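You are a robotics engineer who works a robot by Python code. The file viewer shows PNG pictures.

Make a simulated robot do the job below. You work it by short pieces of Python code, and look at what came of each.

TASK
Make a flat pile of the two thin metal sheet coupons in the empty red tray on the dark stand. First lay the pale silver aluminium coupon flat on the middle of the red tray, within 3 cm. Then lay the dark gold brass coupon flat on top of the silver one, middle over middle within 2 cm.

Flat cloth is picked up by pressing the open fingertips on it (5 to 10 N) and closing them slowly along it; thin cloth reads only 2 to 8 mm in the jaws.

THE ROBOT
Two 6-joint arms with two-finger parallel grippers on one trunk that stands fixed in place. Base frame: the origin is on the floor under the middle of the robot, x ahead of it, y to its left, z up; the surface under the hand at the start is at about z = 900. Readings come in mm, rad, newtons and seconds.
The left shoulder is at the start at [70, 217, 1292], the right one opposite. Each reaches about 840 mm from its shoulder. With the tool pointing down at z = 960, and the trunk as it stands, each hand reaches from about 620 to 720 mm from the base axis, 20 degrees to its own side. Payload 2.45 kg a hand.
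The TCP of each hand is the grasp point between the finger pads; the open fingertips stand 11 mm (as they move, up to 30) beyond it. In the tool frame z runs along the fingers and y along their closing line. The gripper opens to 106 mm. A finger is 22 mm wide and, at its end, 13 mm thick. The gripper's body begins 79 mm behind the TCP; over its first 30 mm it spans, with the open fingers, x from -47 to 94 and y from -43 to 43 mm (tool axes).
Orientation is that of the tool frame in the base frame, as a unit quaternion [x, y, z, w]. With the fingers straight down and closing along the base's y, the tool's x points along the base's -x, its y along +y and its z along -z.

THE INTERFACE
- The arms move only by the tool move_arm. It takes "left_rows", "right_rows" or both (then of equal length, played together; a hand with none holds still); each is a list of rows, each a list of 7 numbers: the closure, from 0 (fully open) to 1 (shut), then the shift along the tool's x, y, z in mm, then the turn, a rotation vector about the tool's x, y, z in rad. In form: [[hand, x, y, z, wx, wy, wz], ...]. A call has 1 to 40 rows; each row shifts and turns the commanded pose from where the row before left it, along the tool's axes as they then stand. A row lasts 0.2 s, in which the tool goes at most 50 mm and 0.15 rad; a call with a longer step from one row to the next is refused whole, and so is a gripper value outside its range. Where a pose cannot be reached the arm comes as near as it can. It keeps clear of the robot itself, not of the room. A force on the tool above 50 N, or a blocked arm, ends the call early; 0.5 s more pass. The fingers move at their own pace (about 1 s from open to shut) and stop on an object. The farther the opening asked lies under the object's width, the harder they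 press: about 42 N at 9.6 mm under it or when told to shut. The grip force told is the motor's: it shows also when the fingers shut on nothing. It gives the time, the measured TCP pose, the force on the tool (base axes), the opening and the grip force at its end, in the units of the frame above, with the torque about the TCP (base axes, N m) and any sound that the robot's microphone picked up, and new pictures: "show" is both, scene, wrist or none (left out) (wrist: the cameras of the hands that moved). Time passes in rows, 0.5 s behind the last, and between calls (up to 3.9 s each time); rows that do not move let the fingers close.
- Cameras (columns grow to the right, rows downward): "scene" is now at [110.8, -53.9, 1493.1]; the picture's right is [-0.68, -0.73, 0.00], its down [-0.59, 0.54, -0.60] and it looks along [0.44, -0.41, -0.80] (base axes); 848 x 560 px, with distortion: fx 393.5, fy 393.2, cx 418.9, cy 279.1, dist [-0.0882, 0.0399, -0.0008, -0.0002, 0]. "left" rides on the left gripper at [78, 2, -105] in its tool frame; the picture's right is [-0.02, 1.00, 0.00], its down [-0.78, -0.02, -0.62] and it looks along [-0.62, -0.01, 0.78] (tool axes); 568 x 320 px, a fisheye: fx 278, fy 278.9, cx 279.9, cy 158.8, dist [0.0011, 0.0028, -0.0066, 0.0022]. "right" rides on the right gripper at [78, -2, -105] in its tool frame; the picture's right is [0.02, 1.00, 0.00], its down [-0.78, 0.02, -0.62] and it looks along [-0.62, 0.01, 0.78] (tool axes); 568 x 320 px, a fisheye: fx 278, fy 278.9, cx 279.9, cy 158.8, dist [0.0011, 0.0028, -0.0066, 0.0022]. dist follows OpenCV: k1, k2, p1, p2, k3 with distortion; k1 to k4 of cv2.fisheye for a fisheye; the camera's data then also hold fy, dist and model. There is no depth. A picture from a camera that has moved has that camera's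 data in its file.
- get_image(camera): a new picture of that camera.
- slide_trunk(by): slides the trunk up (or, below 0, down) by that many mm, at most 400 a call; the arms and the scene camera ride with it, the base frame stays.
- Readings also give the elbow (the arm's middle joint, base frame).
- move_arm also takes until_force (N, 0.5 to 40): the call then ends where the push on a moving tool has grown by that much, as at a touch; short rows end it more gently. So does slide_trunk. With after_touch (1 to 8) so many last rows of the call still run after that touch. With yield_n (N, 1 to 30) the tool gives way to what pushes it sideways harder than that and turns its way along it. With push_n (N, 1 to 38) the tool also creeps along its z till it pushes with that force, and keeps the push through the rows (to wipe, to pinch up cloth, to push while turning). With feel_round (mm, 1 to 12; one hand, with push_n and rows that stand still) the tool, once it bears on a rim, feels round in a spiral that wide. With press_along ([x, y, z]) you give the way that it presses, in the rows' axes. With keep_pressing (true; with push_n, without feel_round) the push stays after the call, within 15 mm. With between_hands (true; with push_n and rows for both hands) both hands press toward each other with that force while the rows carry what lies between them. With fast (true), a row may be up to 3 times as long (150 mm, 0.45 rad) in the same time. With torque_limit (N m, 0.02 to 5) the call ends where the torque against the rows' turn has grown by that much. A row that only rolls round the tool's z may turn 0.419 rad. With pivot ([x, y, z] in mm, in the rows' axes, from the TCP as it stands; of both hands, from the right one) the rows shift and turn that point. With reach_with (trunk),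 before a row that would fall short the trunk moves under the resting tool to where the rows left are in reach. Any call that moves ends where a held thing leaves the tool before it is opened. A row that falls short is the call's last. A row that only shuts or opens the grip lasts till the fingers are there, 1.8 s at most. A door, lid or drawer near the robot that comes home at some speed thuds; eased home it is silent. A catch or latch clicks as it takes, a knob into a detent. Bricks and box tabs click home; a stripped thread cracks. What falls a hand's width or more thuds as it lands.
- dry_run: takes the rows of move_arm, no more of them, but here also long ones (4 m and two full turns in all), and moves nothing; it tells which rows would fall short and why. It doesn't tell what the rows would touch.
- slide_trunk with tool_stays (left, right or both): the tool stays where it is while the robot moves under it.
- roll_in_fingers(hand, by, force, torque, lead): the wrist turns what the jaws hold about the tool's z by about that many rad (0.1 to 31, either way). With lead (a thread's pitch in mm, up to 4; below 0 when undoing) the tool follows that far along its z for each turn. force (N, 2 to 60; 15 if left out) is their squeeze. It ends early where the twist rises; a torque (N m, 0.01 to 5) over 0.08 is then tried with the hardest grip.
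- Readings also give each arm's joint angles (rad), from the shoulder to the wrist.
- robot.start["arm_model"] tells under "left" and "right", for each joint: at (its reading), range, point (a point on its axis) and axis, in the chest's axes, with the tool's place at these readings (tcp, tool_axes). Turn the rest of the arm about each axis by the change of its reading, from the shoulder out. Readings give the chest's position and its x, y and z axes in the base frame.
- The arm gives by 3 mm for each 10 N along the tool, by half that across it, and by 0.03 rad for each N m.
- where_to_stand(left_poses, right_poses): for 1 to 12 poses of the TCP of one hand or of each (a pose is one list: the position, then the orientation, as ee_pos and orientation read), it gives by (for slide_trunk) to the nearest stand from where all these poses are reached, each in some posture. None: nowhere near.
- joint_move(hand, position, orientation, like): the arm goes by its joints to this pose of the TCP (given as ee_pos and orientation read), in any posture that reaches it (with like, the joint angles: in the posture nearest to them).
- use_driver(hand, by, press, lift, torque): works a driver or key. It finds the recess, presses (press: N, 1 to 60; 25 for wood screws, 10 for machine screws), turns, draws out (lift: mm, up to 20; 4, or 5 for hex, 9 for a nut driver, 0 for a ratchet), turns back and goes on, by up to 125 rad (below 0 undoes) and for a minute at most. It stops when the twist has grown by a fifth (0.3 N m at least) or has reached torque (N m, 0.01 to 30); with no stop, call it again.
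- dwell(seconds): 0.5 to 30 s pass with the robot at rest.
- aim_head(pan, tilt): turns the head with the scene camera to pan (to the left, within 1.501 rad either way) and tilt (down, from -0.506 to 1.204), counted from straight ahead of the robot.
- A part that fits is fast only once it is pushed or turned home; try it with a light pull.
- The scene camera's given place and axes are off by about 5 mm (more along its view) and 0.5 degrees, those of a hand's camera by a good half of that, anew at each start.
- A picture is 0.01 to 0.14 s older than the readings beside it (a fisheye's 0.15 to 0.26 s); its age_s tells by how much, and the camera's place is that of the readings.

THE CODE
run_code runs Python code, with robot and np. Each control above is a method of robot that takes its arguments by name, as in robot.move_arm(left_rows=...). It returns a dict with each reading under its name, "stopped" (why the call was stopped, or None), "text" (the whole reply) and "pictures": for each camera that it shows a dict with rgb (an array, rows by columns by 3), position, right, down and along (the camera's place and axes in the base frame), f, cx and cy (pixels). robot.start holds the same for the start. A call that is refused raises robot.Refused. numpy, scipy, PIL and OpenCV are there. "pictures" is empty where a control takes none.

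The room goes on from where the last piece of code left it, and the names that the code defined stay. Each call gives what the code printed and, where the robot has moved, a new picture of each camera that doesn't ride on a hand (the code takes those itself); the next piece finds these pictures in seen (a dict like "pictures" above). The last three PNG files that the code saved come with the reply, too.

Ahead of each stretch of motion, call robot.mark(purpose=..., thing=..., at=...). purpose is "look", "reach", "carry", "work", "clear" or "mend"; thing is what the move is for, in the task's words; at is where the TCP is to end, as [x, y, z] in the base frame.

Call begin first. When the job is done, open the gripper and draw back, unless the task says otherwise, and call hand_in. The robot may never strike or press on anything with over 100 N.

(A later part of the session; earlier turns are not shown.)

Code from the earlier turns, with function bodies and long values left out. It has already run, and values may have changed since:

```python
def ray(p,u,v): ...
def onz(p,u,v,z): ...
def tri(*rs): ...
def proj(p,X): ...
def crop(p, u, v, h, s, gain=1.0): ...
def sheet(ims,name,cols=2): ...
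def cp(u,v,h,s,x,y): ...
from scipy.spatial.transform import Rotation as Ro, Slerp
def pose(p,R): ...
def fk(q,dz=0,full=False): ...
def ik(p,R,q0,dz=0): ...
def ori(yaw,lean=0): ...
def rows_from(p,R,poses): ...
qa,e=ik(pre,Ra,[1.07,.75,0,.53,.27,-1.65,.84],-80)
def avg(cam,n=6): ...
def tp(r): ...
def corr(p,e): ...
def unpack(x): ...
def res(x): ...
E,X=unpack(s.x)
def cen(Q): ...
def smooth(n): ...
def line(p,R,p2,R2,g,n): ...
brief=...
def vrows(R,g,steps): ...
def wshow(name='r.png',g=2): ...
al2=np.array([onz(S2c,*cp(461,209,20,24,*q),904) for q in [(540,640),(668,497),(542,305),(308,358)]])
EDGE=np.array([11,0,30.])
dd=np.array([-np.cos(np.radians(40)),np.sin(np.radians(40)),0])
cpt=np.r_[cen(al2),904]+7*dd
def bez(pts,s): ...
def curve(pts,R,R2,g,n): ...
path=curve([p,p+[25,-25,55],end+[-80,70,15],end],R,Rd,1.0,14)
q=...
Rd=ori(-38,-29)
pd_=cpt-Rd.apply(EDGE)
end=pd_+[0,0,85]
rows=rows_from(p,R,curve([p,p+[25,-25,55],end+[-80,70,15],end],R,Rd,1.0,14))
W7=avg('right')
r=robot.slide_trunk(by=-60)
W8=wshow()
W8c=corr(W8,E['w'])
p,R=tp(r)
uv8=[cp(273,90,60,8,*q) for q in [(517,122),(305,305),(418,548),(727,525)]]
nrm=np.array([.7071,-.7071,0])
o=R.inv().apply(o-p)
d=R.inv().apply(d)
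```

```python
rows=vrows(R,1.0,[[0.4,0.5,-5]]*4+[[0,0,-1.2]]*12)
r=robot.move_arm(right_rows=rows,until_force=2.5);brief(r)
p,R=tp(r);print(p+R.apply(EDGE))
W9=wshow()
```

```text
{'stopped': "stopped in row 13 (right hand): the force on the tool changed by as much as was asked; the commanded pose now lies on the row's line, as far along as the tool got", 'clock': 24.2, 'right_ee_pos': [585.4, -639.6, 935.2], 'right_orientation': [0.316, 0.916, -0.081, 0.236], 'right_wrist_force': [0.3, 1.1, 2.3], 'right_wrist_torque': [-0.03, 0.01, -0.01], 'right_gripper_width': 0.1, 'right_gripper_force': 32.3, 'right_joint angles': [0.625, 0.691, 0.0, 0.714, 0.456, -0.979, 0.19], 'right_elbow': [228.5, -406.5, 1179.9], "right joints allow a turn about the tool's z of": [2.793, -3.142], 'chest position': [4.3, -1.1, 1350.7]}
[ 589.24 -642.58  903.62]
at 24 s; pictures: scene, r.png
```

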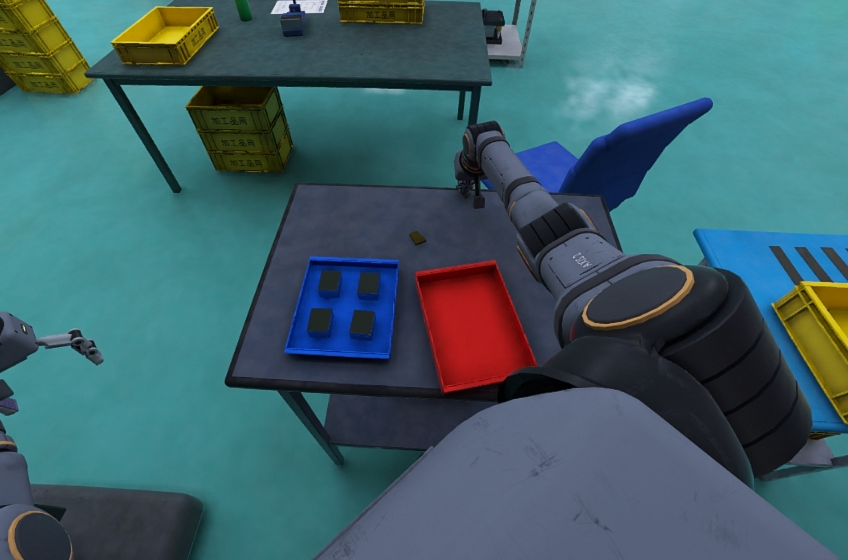

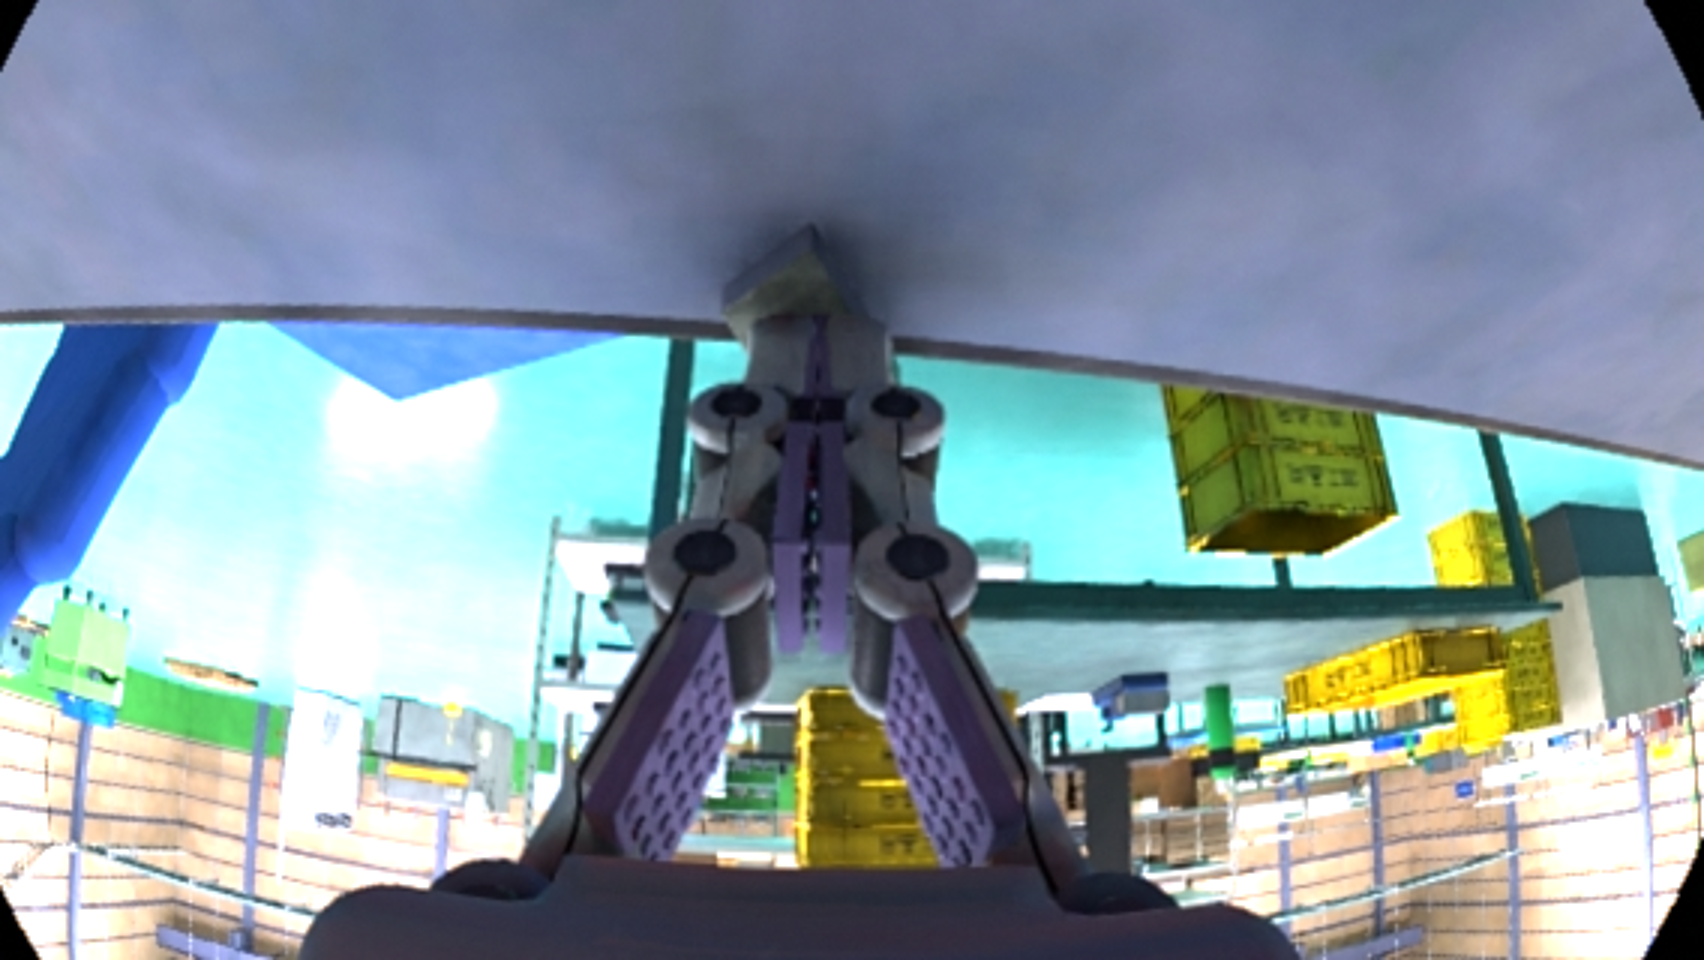

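```python
down=[float(x) for x in R.inv().apply([0,0,-1])]
robot.mark(purpose='mend',thing='pale silver aluminium coupon',at=[float(x) for x in p+122*dd])
pdrag0=p.copy()
r=robot.move_arm(right_rows=vrows(R,1.0,[dd*s for s in [0,0.5,1.5,2.5,2.5,2]]),push_n=4,press_along=down);brief(r)
W10=wshow()
sheet([crop(W9,273,100,50,8,2.2),crop(W10,273,100,50,8,2.2)],'c.png')
```

```text
{'stopped': None, 'clock': 25.9, 'right_ee_pos': [579.5, -633.3, 935.1], 'right_orientation': [0.314, 0.915, -0.082, 0.239], 'right_wrist_force': [0.3, -1.4, 4.3], 'right_wrist_torque': [-0.05, -0.01, 0.01], 'right_gripper_width': 0.1, 'right_gripper_force': 32.3, 'right_joint angles': [0.545, 0.709, 0.0, 0.819, 0.476, -1.002, 0.237], 'right_elbow': [212.3, -409.3, 1173.7], "right joints allow a turn about the tool's z of": [2.793, -3.142], 'chest position': [4.2, -0.9, 1350.8]}
at 26 s; pictures: scene, r.png, c.png
```

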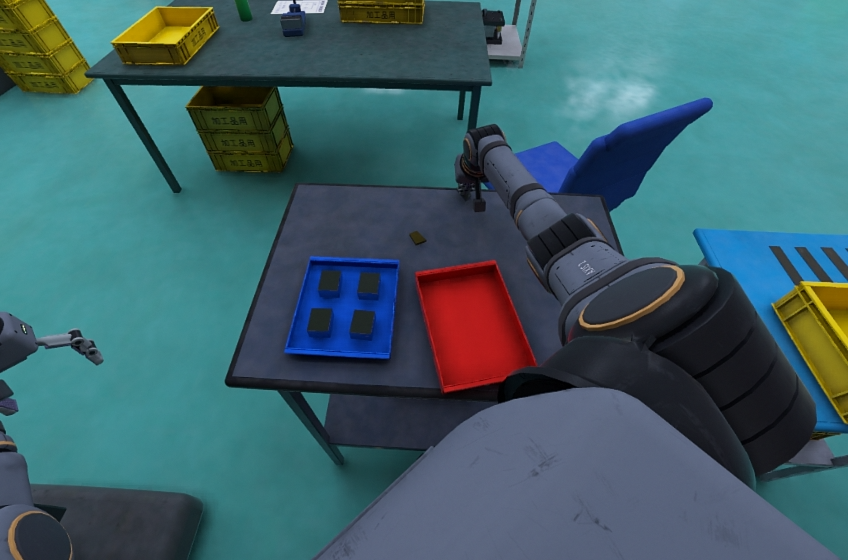

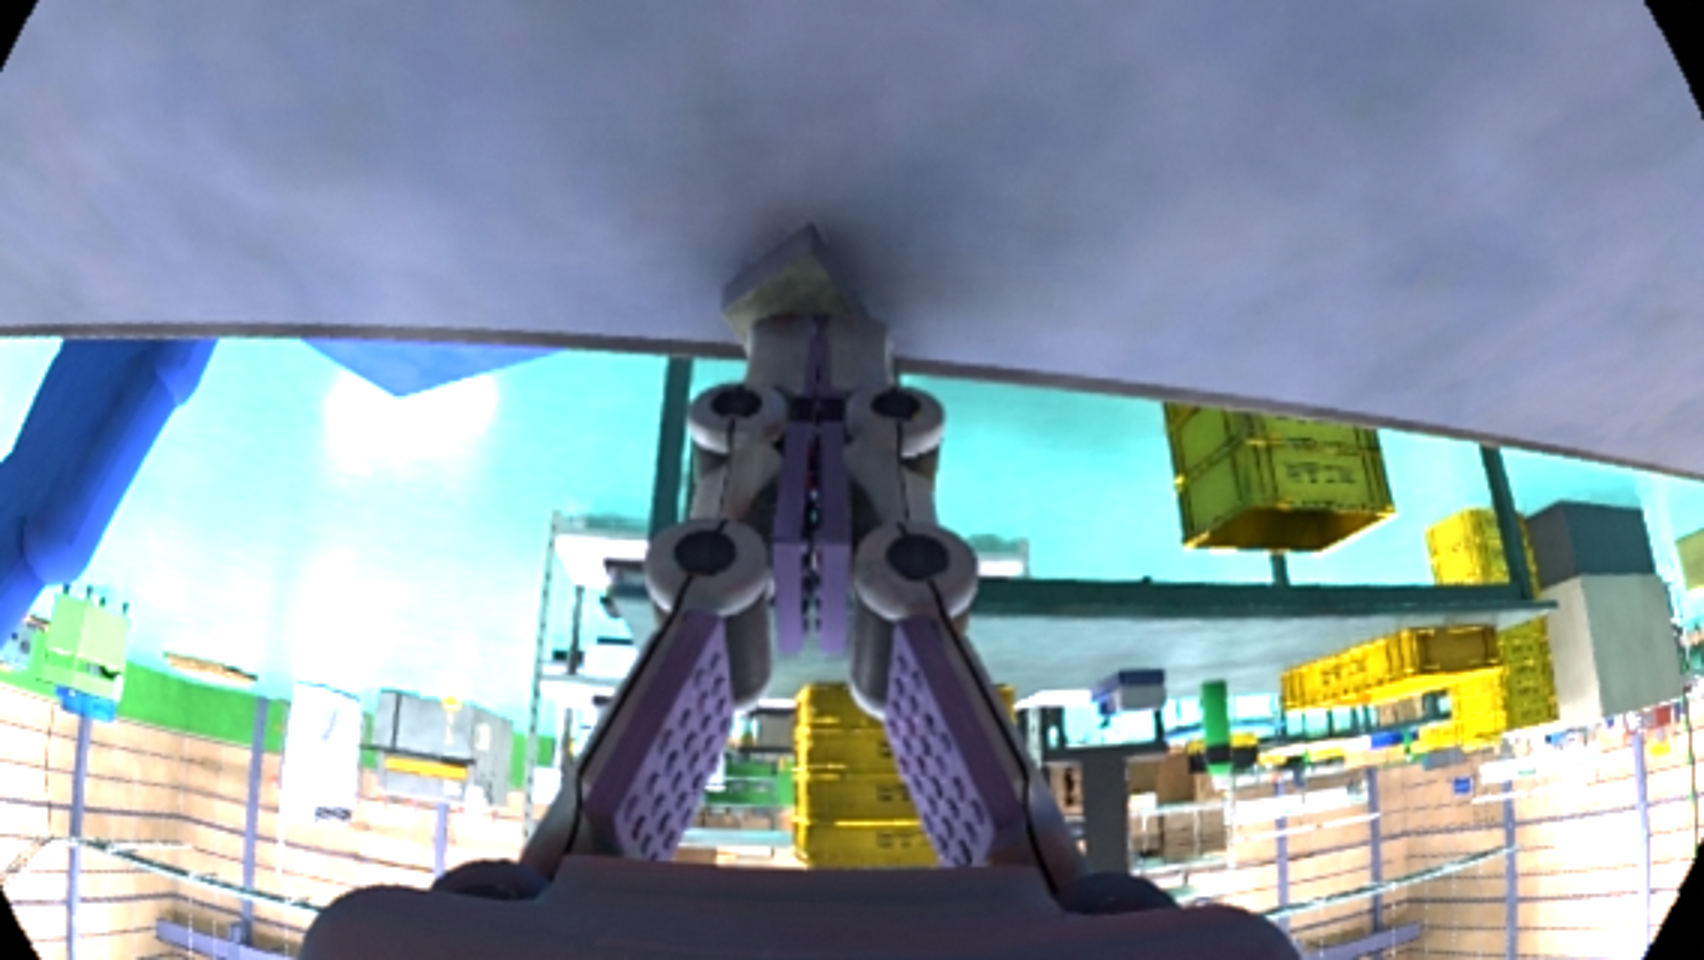

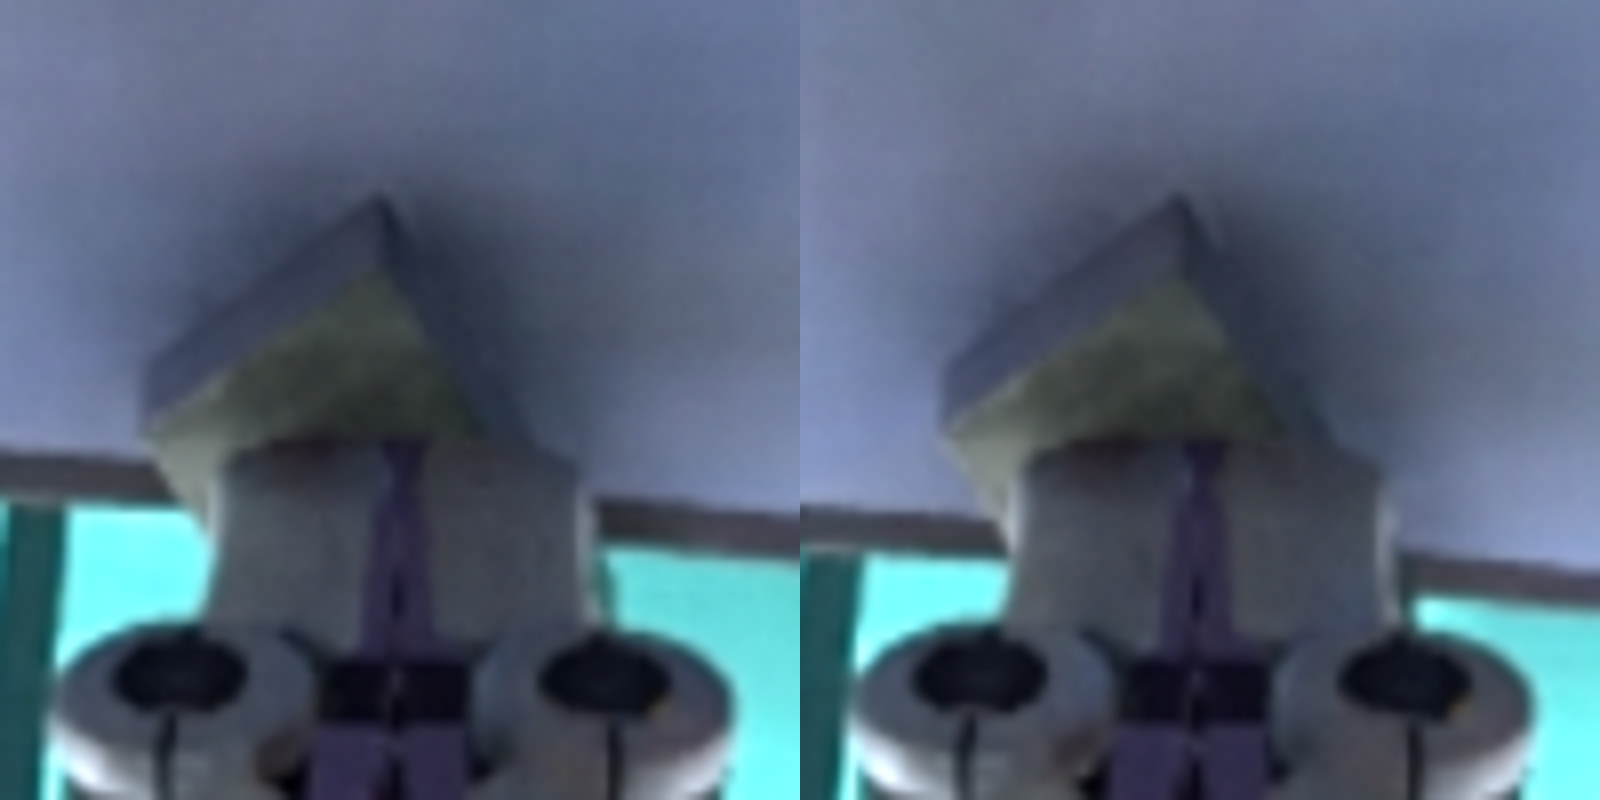

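```python
st=np.diff(np.r_[0,smooth(16)])*118
r=robot.move_arm(right_rows=vrows(R,1.0,[dd*s for s in st]),push_n=4,press_along=down);brief(r)
W11=wshow()
sheet([crop(W9,273,100,50,8,2.2),crop(W11,273,100,50,8,2.2)],'c.png')
```

```text
{'stopped': None, 'clock': 29.6, 'right_ee_pos': [487.3, -558.4, 930.0], 'right_orientation': [0.314, 0.915, -0.081, 0.24], 'right_wrist_force': [0.6, -0.4, 1.9], 'right_wrist_torque': [-0.02, -0.02, 0.0], 'right_gripper_width': 0.1, 'right_gripper_force': 32.1, 'right_joint angles': [-0.089, 0.942, 0.0, 1.532, 0.607, -1.056, 0.737], 'right_elbow': [83.6, -458.9, 1173.6], "right joints allow a turn about the tool's z of": [2.269, -3.665], 'chest position': [4.7, -1.8, 1351.0]}
at 30 s; pictures: scene, r.png, c.png
```

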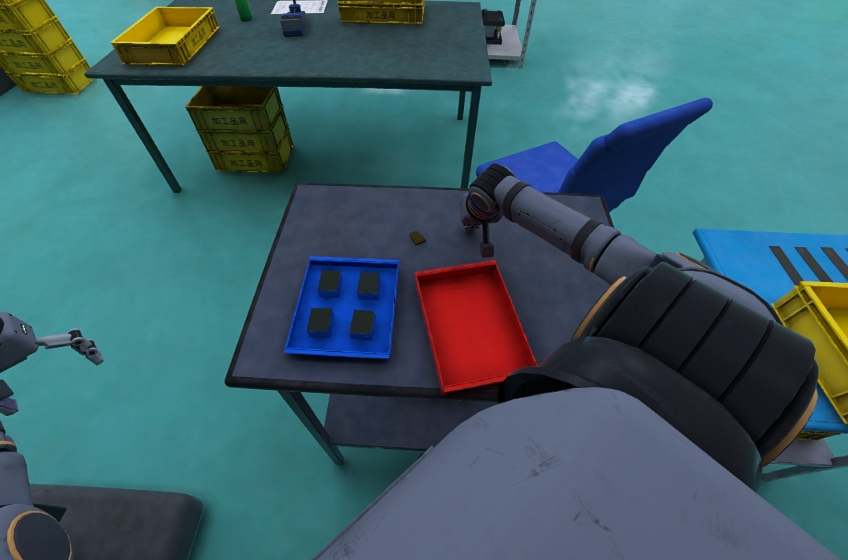

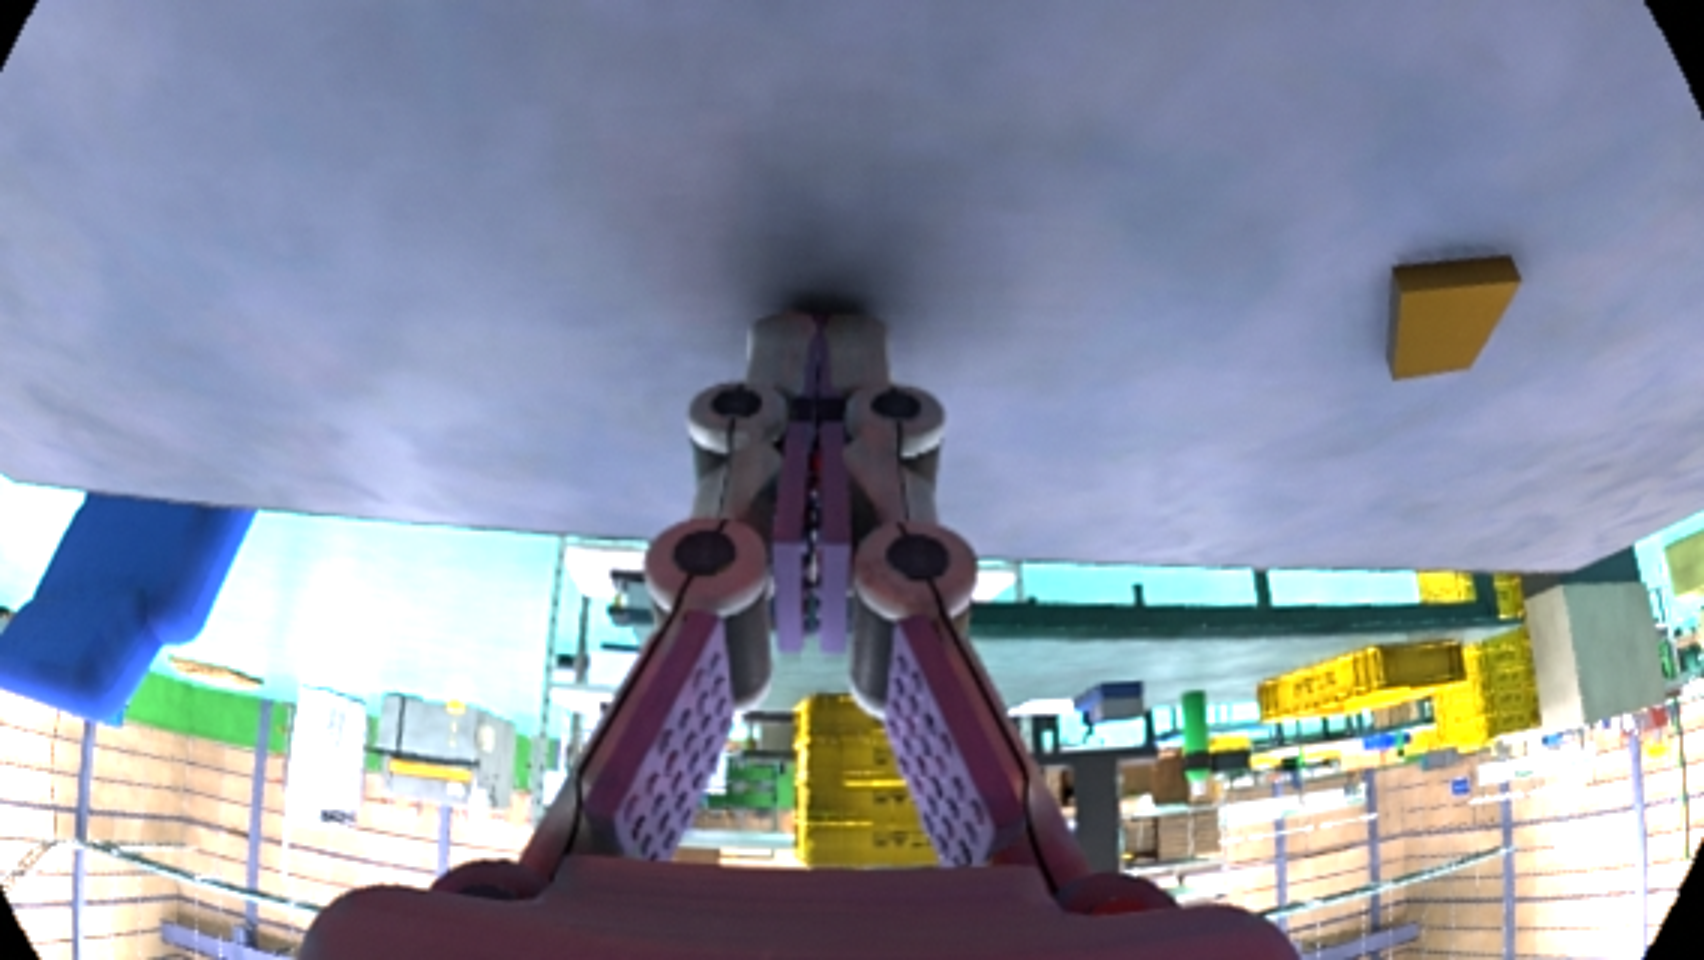

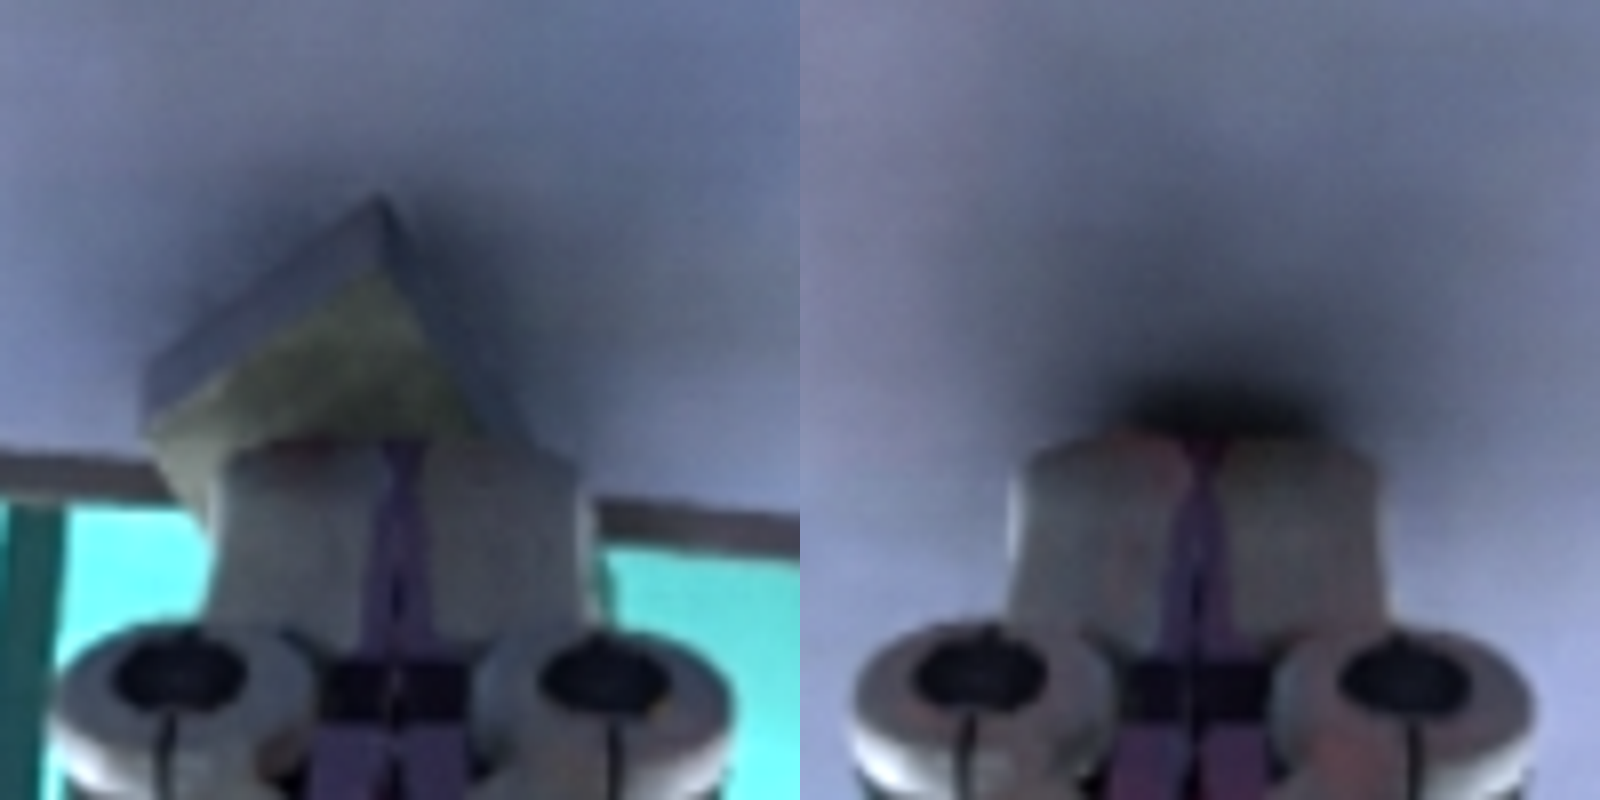

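```python
print(r['text'])
S3=avg('scene',12)
crop(S3,478,212,40,12,2.5).save('c.png')
W11=avg('right',12)
crop(W11,273,150,60,8,2.5).save('d.png')
```

```text
clock: 29.6
left_ee_pos: [639.9, 216.5, 1002.2]
left_orientation: [0.0, 1.0, 0.001, -0.001]
left_wrist_force: [0.4, -0.2, -0.1]
left_wrist_torque: [0.0, -0.01, 0.01]
left_gripper_width: 106.0
left_gripper_force: 0.1
left_joint angles: [0.869, 0.002, 0.0, 0.918, 0.0, -1.787, 0.0]
left_elbow: [317.1, 216.6, 1184.5]
right_ee_pos: [487.3, -558.4, 930.0]
right_orientation: [0.314, 0.915, -0.081, 0.24]
right_wrist_force: [0.6, -0.4, 1.9]
right_wrist_torque: [-0.02, -0.02, 0.0]
right_gripper_width: 0.1
right_gripper_force: 32.1
right_joint angles: [-0.089, 0.942, 0.0, 1.532, 0.607, -1.056, 0.737]
right_elbow: [83.6, -458.9, 1173.6]
right joints allow a turn about the tool's z of: [2.269, -3.665]
trunk travel left (down, up): [-824.0, 116.0]
chest position: [4.7, -1.8, 1351.0]
chest axes: [[1.0, 0.0, -0.003], [0.0, 1.0, 0.001], [0.003, -0.001, 1.0]]
head pan, tilt: [-0.747, 0.918]
at 30 s; pictures: c.png, d.png
```

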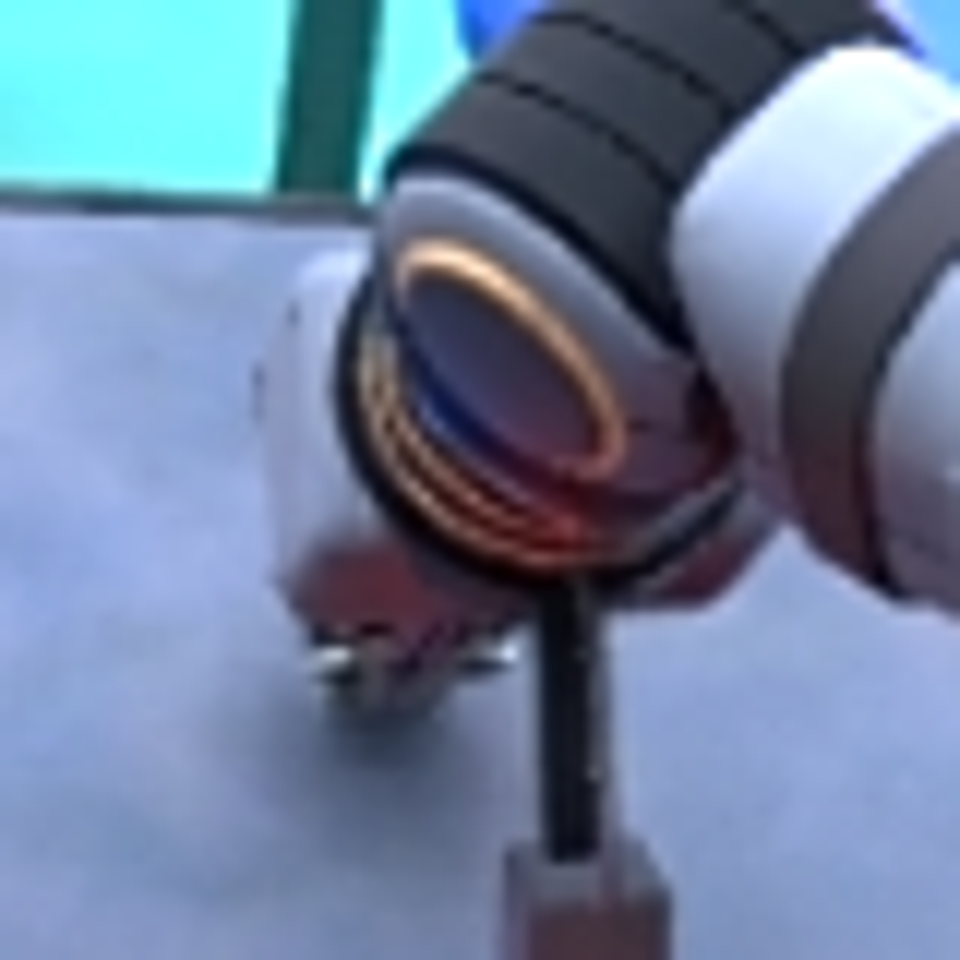

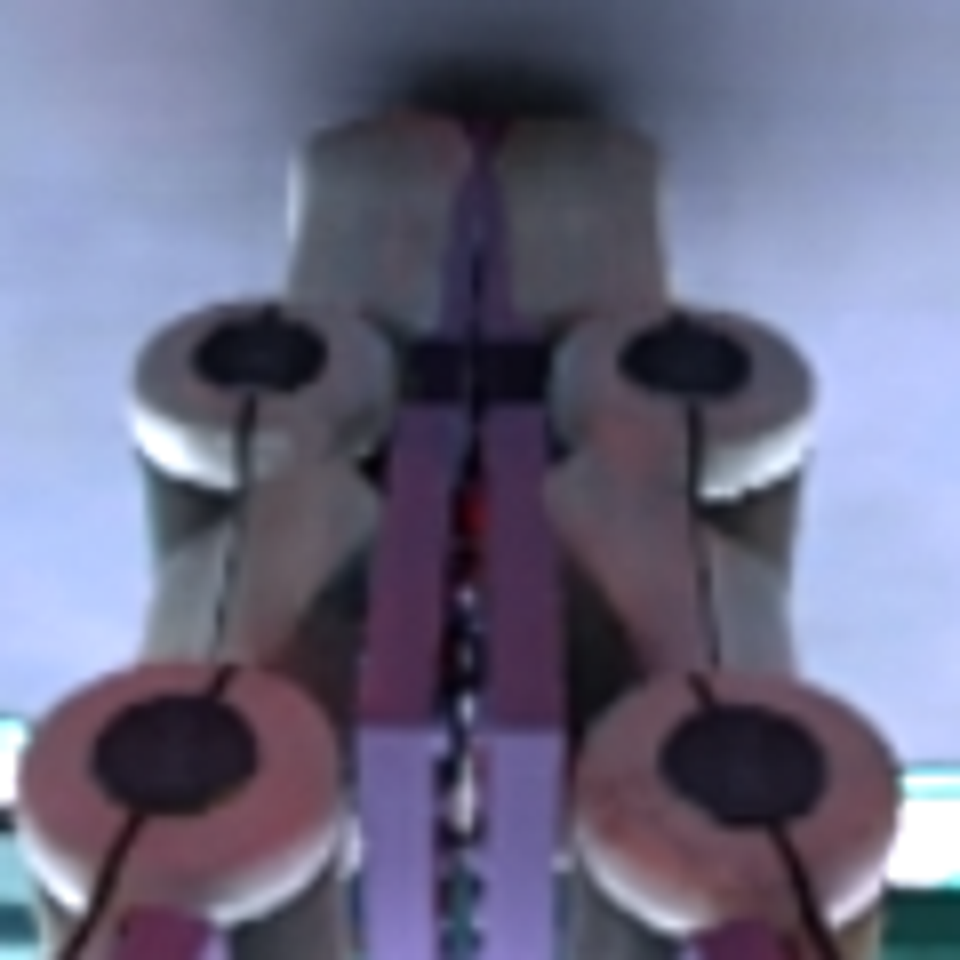

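```python
p,R=tp(r)
Rn=ori(-28,-6);end=np.array([505,-572,965.])
path=curve([p,p+[0,0,22],end],R,Rn,0.64,7)
path[0]=(1.0,)+path[0][1:];path[1]=(1.0,)+path[1][1:]
rows=rows_from(p,R,path)
print([(pp+RR.apply(EDGE))[2].round(1) for g,pp,RR in path],[(pp+RR.apply([-11,0,30]))[2].round(1) for g,pp,RR in path])
assert robot.dry_run(right_rows=rows)['text'].startswith('every')
robot.mark(purpose='mend',thing='pale silver aluminium coupon',at=[float(x) for x in end])
r=robot.move_arm(right_rows=rows);brief(r)
W12=wshow()
```

```text
[np.float64(900.8), np.float64(906.7), np.float64(914.7), np.float64(922.5), np.float64(928.6), np.float64(932.6), np.float64(934.0)] [np.float64(911.1), np.float64(915.9), np.float64(922.2), np.float64(928.2), np.float64(932.7), np.float64(935.4), np.float64(936.3)]
{'stopped': None, 'clock': 31.5, 'right_ee_pos': [506.5, -571.9, 963.2], 'right_orientation': [0.241, 0.969, -0.011, 0.05], 'right_wrist_force': [-0.3, 0.1, 0.5], 'right_wrist_torque': [0.01, -0.02, -0.01], 'right_gripper_width': 37.7, 'right_gripper_force': 0.1, 'right_joint angles': [0.447, 0.806, 0.0, 1.077, 0.702, -1.552, 0.136], 'right_elbow': [185.5, -429.3, 1180.0], "right joints allow a turn about the tool's z of": [2.793, -3.142], 'chest position': [5.1, -2.0, 1351.1]}
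at 32 s; pictures: scene, r.png
```

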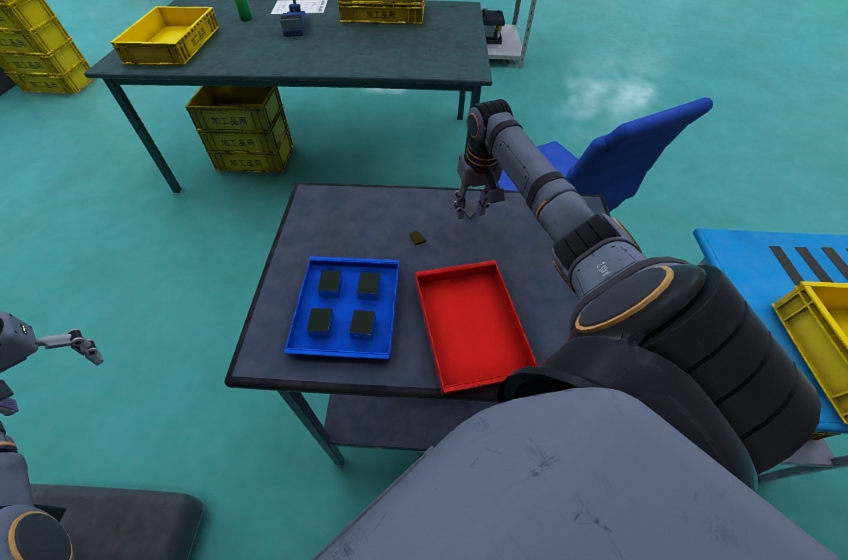

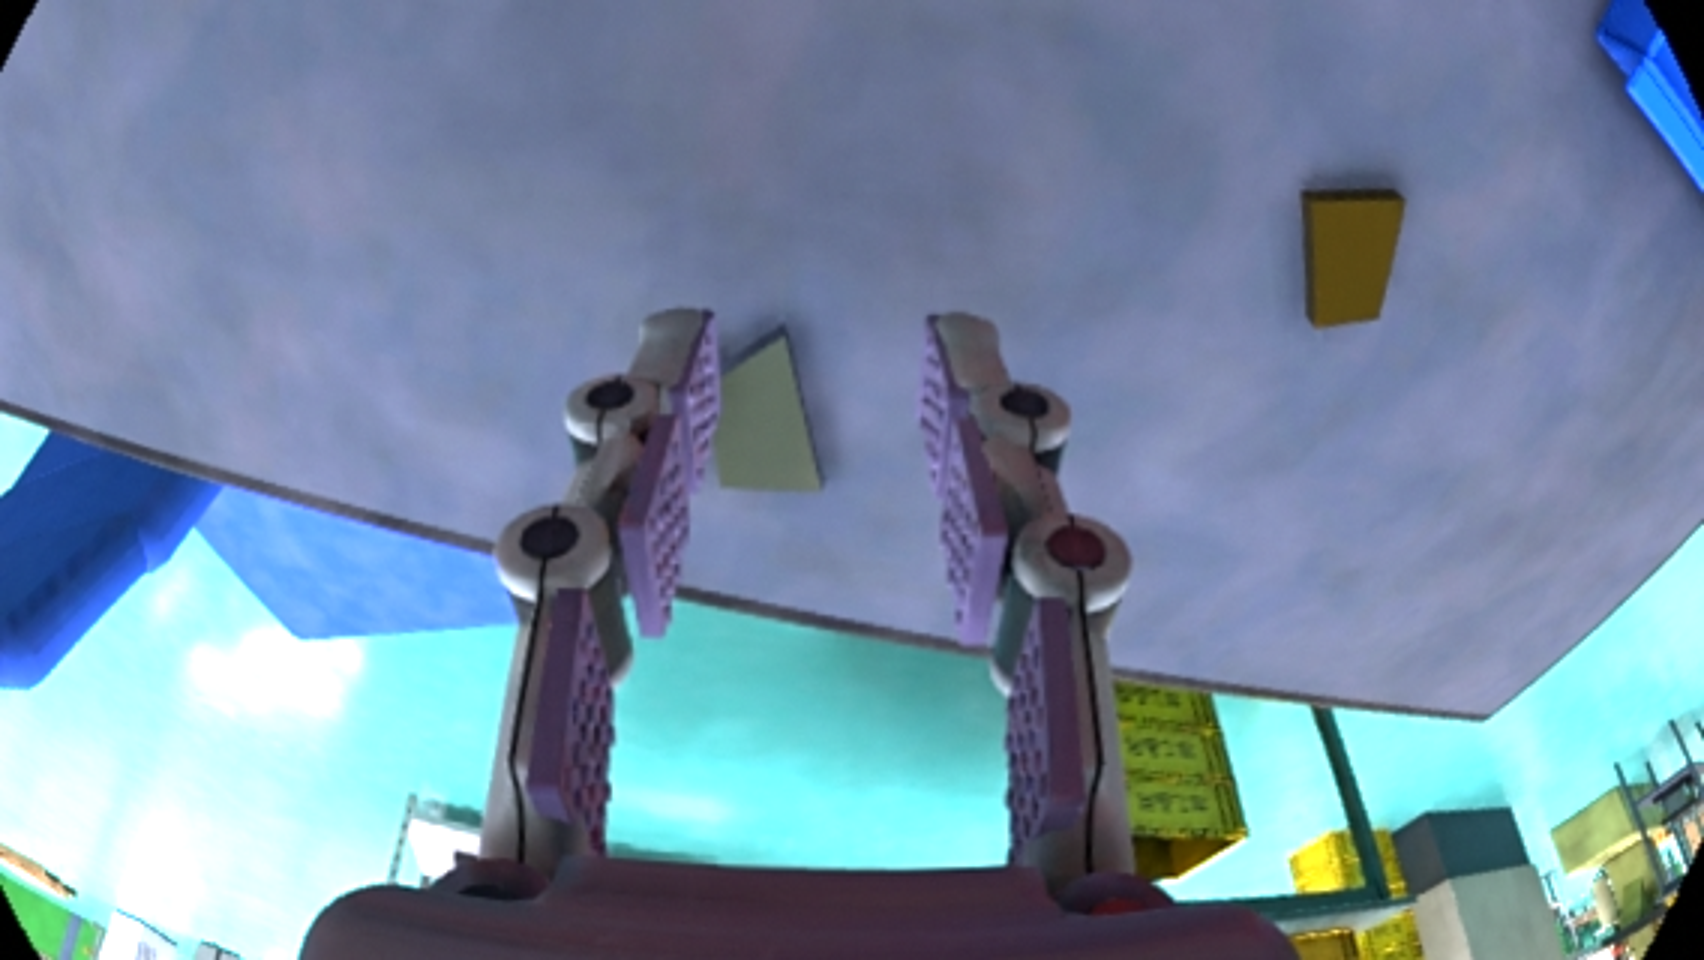

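```python
W12c=corr(W12,E['w']);p,R=tp(r)
def fit2(A,B):
    a,b=A.mean(0),B.mean(0);H=(A-a).T@(B-b);th=np.arctan2(H[0,1]-H[1,0],H[0,0]+H[1,1])
    Rm=np.array([[np.cos(th),-np.sin(th)],[np.sin(th),np.cos(th)]]);return lambda Q:(Q-a)@Rm.T+b
m=np.array([onz(W12c,x/3-.5,y/3-.5,905) for x,y in [(784,335),(719,487),(822,491)]]);print(m)
f=fit2(X['al'][[0,2,3],:2],m[:,:2]);al3=np.c_[f(X['al'][:,:2]),[905]*4]
def desc(a):
    D=np.roll(a,-1,0)-a;print(a[:,:2].round(1).tolist(),cen(a),np.linalg.norm(D,axis=1),np.degrees(np.arctan2(D[:,1],D[:,0])))
desc(al3)
br3=np.array([onz(W12c,x/3-.5,y/3-.5,905) for x,y in [(1381,318),(1405,200),(1308,198),(1316,328)]]);desc(br3)
u=(al3[3]-al3[0]);u/=np.linalg.norm(u);yawA=np.degrees(np.arctan2(u[1],u[0]));v=np.array([-u[1],u[0],0])
print('along',(al3-np.r_[cen(al3),905])@u,'across',(al3-np.r_[cen(al3),905])@v)
for dz in [60,20,0,-40,-80]:
  for lean in [0,-3,-6]:
    Rx=ori(yawA,lean);pp=np.r_[cen(al3),900]+8*u-Rx.apply([0,0,30.5])
    print(dz,lean,ik(pp,Rx,qa,dz))
sheet([crop(W12,255,137,35,12,2.2),crop(W12,451,86,35,12,2.2)],'c.png')
```

```text
[[ 516.5  -587.1   905.  ]
 [ 550.64 -625.78  905.  ]
 [ 564.23 -602.15  905.  ]]
[[516.4, -587.1], [520.8, -611.8], [550.7, -625.5], [564.2, -602.4]] [ 538.85 -606.07] [25.03 32.97 26.78 50.16] [-80.07 -24.67  59.75 162.26]
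[[573.8, -448.0], [541.3, -438.8], [532.0, -464.9], [569.3, -467.4]] [ 553.1  -454.76] [33.78 27.73 37.38 19.83] [ 164.11 -109.57   -3.74   76.97]
along [-27.12 -15.5   17.23  23.04] across [ 11.24 -10.93 -14.91  11.24]
60 0 (array([ 1.03,  0.65,  0.  ,  0.19,  0.32, -1.26, -0.35]), np.float64(18.774320954048886))
60 -3 (array([ 1.02,  0.66,  0.  ,  0.19,  0.35, -1.24, -0.36]), np.float64(10.946982142913212))
60 -6 (array([ 1.01,  0.66,  0.  ,  0.19,  0.38, -1.21, -0.37]), np.float64(3.2252691962736053))
20 0 (array([ 1.11,  0.66,  0.  ,  0.19,  0.28, -1.36, -0.35]), np.float64(10.574562354074919))
20 -3 (array([ 1.1 ,  0.67,  0.  ,  0.19,  0.31, -1.33, -0.36]), np.float64(2.621828960221103))
20 -6 (array([ 0.88,  0.7 ,  0.  ,  0.5 ,  0.45, -1.42, -0.3 ]), np.float64(2.703412477454536e-13))
0 0 (array([ 1.15,  0.67,  0.  ,  0.19,  0.26, -1.4 , -0.35]), np.float64(7.1607465167241715))
0 -3 (array([ 1.06,  0.68,  0.  ,  0.32,  0.34, -1.43, -0.34]), np.float64(9.444296026430151e-13))
0 -6 (array([ 0.86,  0.72,  0.  ,  0.59,  0.48, -1.48, -0.27]), np.float64(3.799407396322261e-13))
-40 0 (array([ 1.23,  0.68,  0.  ,  0.19,  0.21, -1.48, -0.36]), np.float64(1.6763447099451427))
-40 -3 (array([ 0.98,  0.72,  0.  ,  0.54,  0.39, -1.59, -0.29]), np.float64(4.31758897334684e-13))
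-40 -6 (array([ 0.85,  0.75,  0.  ,  0.71,  0.5 , -1.6 , -0.24]), np.float64(1.0508976879877568e-12))
-80 0 (array([ 1.17,  0.7 ,  0.  ,  0.39,  0.25, -1.65, -0.33]), np.float64(1.2923081188103516e-13))
-80 -3 (array([ 1.  ,  0.74,  0.  ,  0.63,  0.39, -1.69, -0.27]), np.float64(2.3289582133069007e-13))
-80 -6 (array([ 0.88,  0.78,  0.  ,  0.78,  0.5 , -1.69, -0.22]), np.float64(4.165210681192874e-13))
at 32 s; pictures: c.png
```

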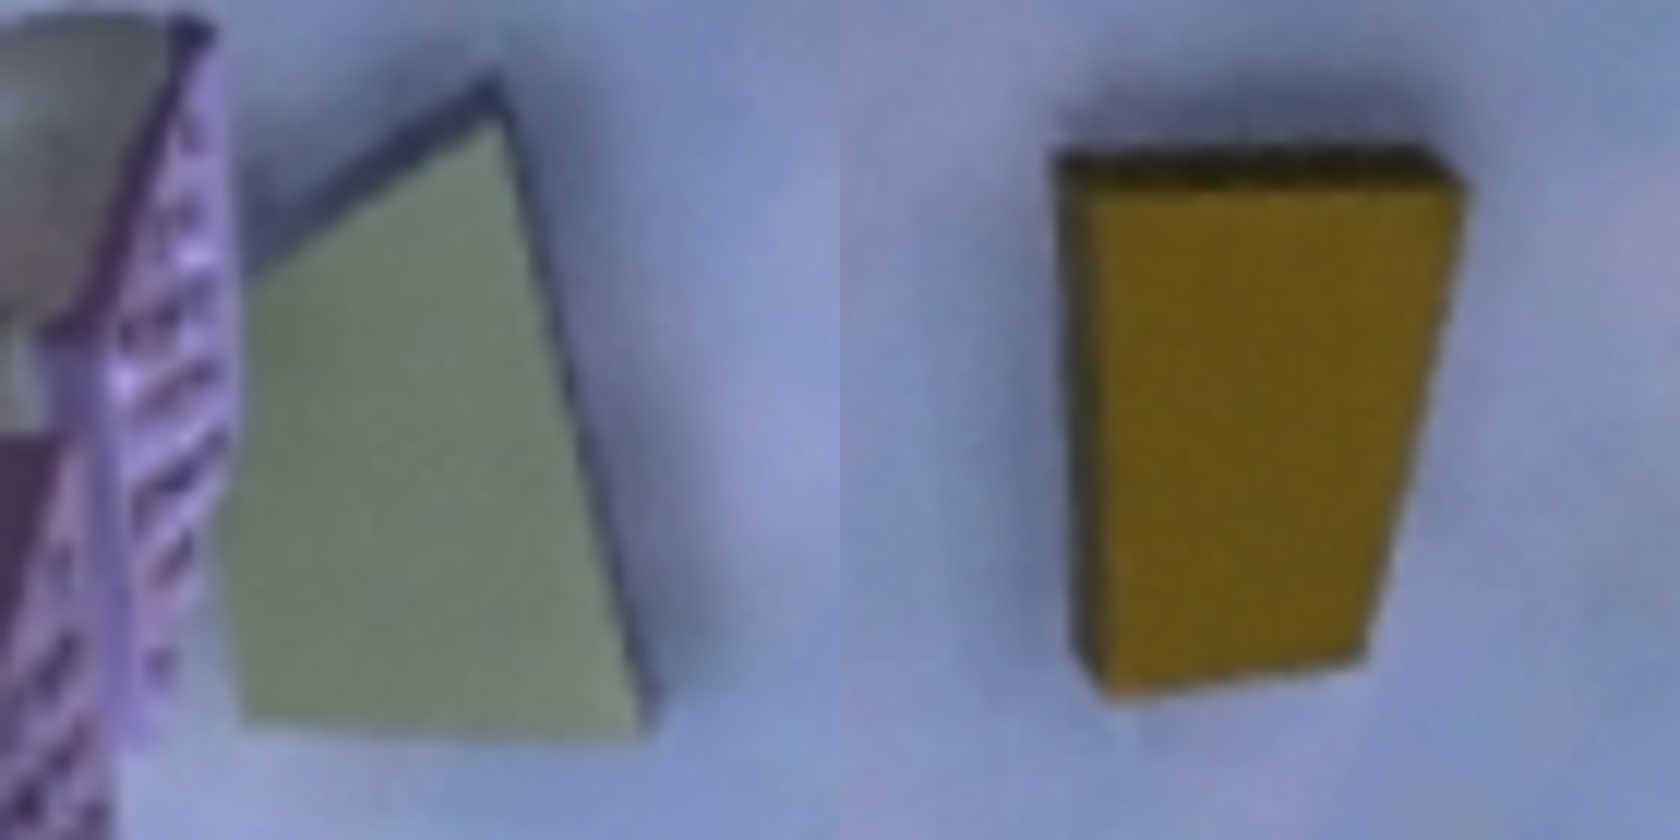

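```python
Ra=ori(yawA,-3);tipA=np.r_[cen(al3),900]+10.5*u-1.8*v;pa=tipA-Ra.apply([0,0,30.8]);print(pa,yawA)
q=np.array(r['right_joint angles'])
for dz in [-40,-60]:
    print(dz,ik(p,R,q,dz),ik(pa,Ra,q,dz))
    for pp,yy in [((480,-540,975),-24),((450,-500,980),-27),((420,-460,980),-28),((400,-440,980),-28)]:
        print('   ',pp,ik(pp,ori(yy,-3),q,dz))
for dz in [0,20,40,60,80,100,120]:
    print(dz,[ (ik(pp,ori(-31,-3),[0,1,0,1.8,1,-1.4,1],dz)[0][1].round(2),round(ik(pp,ori(-31,-3),[0,1,0,1.8,1,-1.4,1],dz)[1],1)) for pp in [(420,-470,982),(370,-425,975),(327,-382,950),(327,-382,934)]])
```

```text
[ 546.76 -610.5   930.76] -17.74090031231591
-40 (array([ 0.54,  0.89,  0.  ,  1.2 ,  0.76, -1.76,  0.18]), np.float64(2.4989402776323734e-13)) (array([ 1.03,  0.71,  0.  ,  0.48,  0.36, -1.57, -0.31]), np.float64(7.561190770849228e-13))
    (480, -540, 975) (array([ 0.41,  0.98,  0.  ,  1.39,  0.91, -1.83,  0.26]), np.float64(5.042147673066513e-13))
    (450, -500, 980) (array([ 0.18,  1.16,  0.  ,  1.64,  1.15, -1.74,  0.54]), np.float64(2.62074735530406e-13))
    (420, -460, 980) (array([-0.16,  1.57,  0.  ,  1.85,  1.49, -1.39,  0.78]), np.float64(2.58660782156513))
    (400, -440, 980) (array([-0.17,  1.57,  0.  ,  1.93,  1.48, -1.43,  0.86]), np.float64(12.667387679184653))
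-60 (array([ 0.57,  0.91,  0.  ,  1.21,  0.76, -1.8 ,  0.19]), np.float64(1.676019873448859e-13)) (array([ 1.02,  0.72,  0.  ,  0.54,  0.37, -1.63, -0.3 ]), np.float64(5.237539827392282e-13))
    (480, -540, 975) (array([ 0.45,  0.99,  0.  ,  1.4 ,  0.92, -1.87,  0.26]), np.float64(1.8202580574043823e-12))
    (450, -500, 980) (array([ 0.21,  1.18,  0.  ,  1.65,  1.17, -1.77,  0.54]), np.float64(2.0909187176977418e-13))
    (420, -460, 980) (array([-0.1 ,  1.57,  0.  ,  1.85,  1.51, -1.45,  0.78]), np.float64(4.35893587985891))
    (400, -440, 980) (array([-0.11,  1.57,  0.  ,  1.93,  1.5 , -1.49,  0.85]), np.float64(14.46524347109143))
0 [(np.float64(1.4), np.float64(0.0)), (np.float64(1.57), np.float64(21.4)), (np.float64(1.57), np.float64(28.4)), (np.float64(1.57), np.float64(24.0))]
20 [(np.float64(1.29), np.float64(0.0)), (np.float64(1.57), np.float64(16.9)), (np.float64(1.57), np.float64(22.8)), (np.float64(1.57), np.float64(17.7))]
40 [(np.float64(1.19), np.float64(0.0)), (np.float64(1.57), np.float64(11.5)), (np.float64(1.57), np.float64(16.4)), (np.float64(1.57), np.float64(10.6))]
60 [(np.float64(1.11), np.float64(0.0)), (np.float64(1.57), np.float64(5.3)), (np.float64(1.57), np.float64(9.0)), (np.float64(1.57), np.float64(2.5))]
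80 [(np.float64(1.04), np.float64(0.0)), (np.float64(1.41), np.float64(0.0)), (np.float64(1.57), np.float64(0.8)), (np.float64(1.23), np.float64(0.0))]
100 [(np.float64(0.98), np.float64(0.0)), (np.float64(1.19), np.float64(0.0)), (np.float64(1.18), np.float64(0.0)), (np.float64(1.05), np.float64(0.0))]
120 [(np.float64(0.91), np.float64(0.0)), (np.float64(1.06), np.float64(0.0)), (np.float64(1.02), np.float64(0.0)), (np.float64(0.92), np.float64(0.0))]
at 32 s; pictures: none, as the robot has not moved
```

```python
robot.mark(purpose='mend',thing='pale silver aluminium coupon',at=[float(x) for x in pa])
r=robot.slide_trunk(by=-110,tool_stays='right');brief(r)
p,R=tp(r);end=pa+[0,0,13]
rows=rows_from(p,R,curve([p,end+[-8,8,14],end],R,Ra,0.62,6))
d=robot.dry_run(right_rows=rows+[[0.62,0,0,16,0,0,0]]);print(d['text'])
assert d['text'].startswith('every')
r=robot.move_arm(right_rows=rows);brief(r)
W13=wshow();p,R=tp(r)
crop(W13,273,100,55,8,2.2).save('c.png')
print((proj(corr(W13,E['w']),al3)-[218,45]+.5)*8)
```

```text
{'stopped': None, 'clock': 33.7, 'right_ee_pos': [505.8, -572.4, 964.6], 'right_orientation': [0.241, 0.969, -0.011, 0.05], 'right_wrist_force': [-0.2, 0.4, -0.6], 'right_wrist_torque': [0.03, 0.03, 0.01], 'right_gripper_width': 37.7, 'right_gripper_force': 0.1, 'right_joint angles': [0.536, 0.923, 0.0, 1.237, 0.787, -1.784, 0.204], 'right_elbow': [186.4, -453.7, 1099.6], 'chest position': [5.4, -1.2, 1242.0]}
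every row is in reach
{'stopped': None, 'clock': 35.5, 'right_ee_pos': [548.0, -611.1, 943.2], 'right_orientation': [0.155, 0.988, -0.003, 0.025], 'right_wrist_force': [0.1, -0.2, -0.1], 'right_wrist_torque': [0.0, 0.0, 0.0], 'right_gripper_width': 40.9, 'right_gripper_force': 0.0, 'right_joint angles': [1.007, 0.733, 0.0, 0.579, 0.386, -1.649, -0.284], 'right_elbow': [275.4, -416.2, 1150.2], "right joints allow a turn about the tool's z of": [3.142, -2.618], 'chest position': [5.7, -1.2, 1242.0]}
[[653.21  34.2 ]
 [311.25 193.83]
 [269.75 602.61]
 [617.35 669.52]]
at 35 s; pictures: scene, r.png, c.png
```

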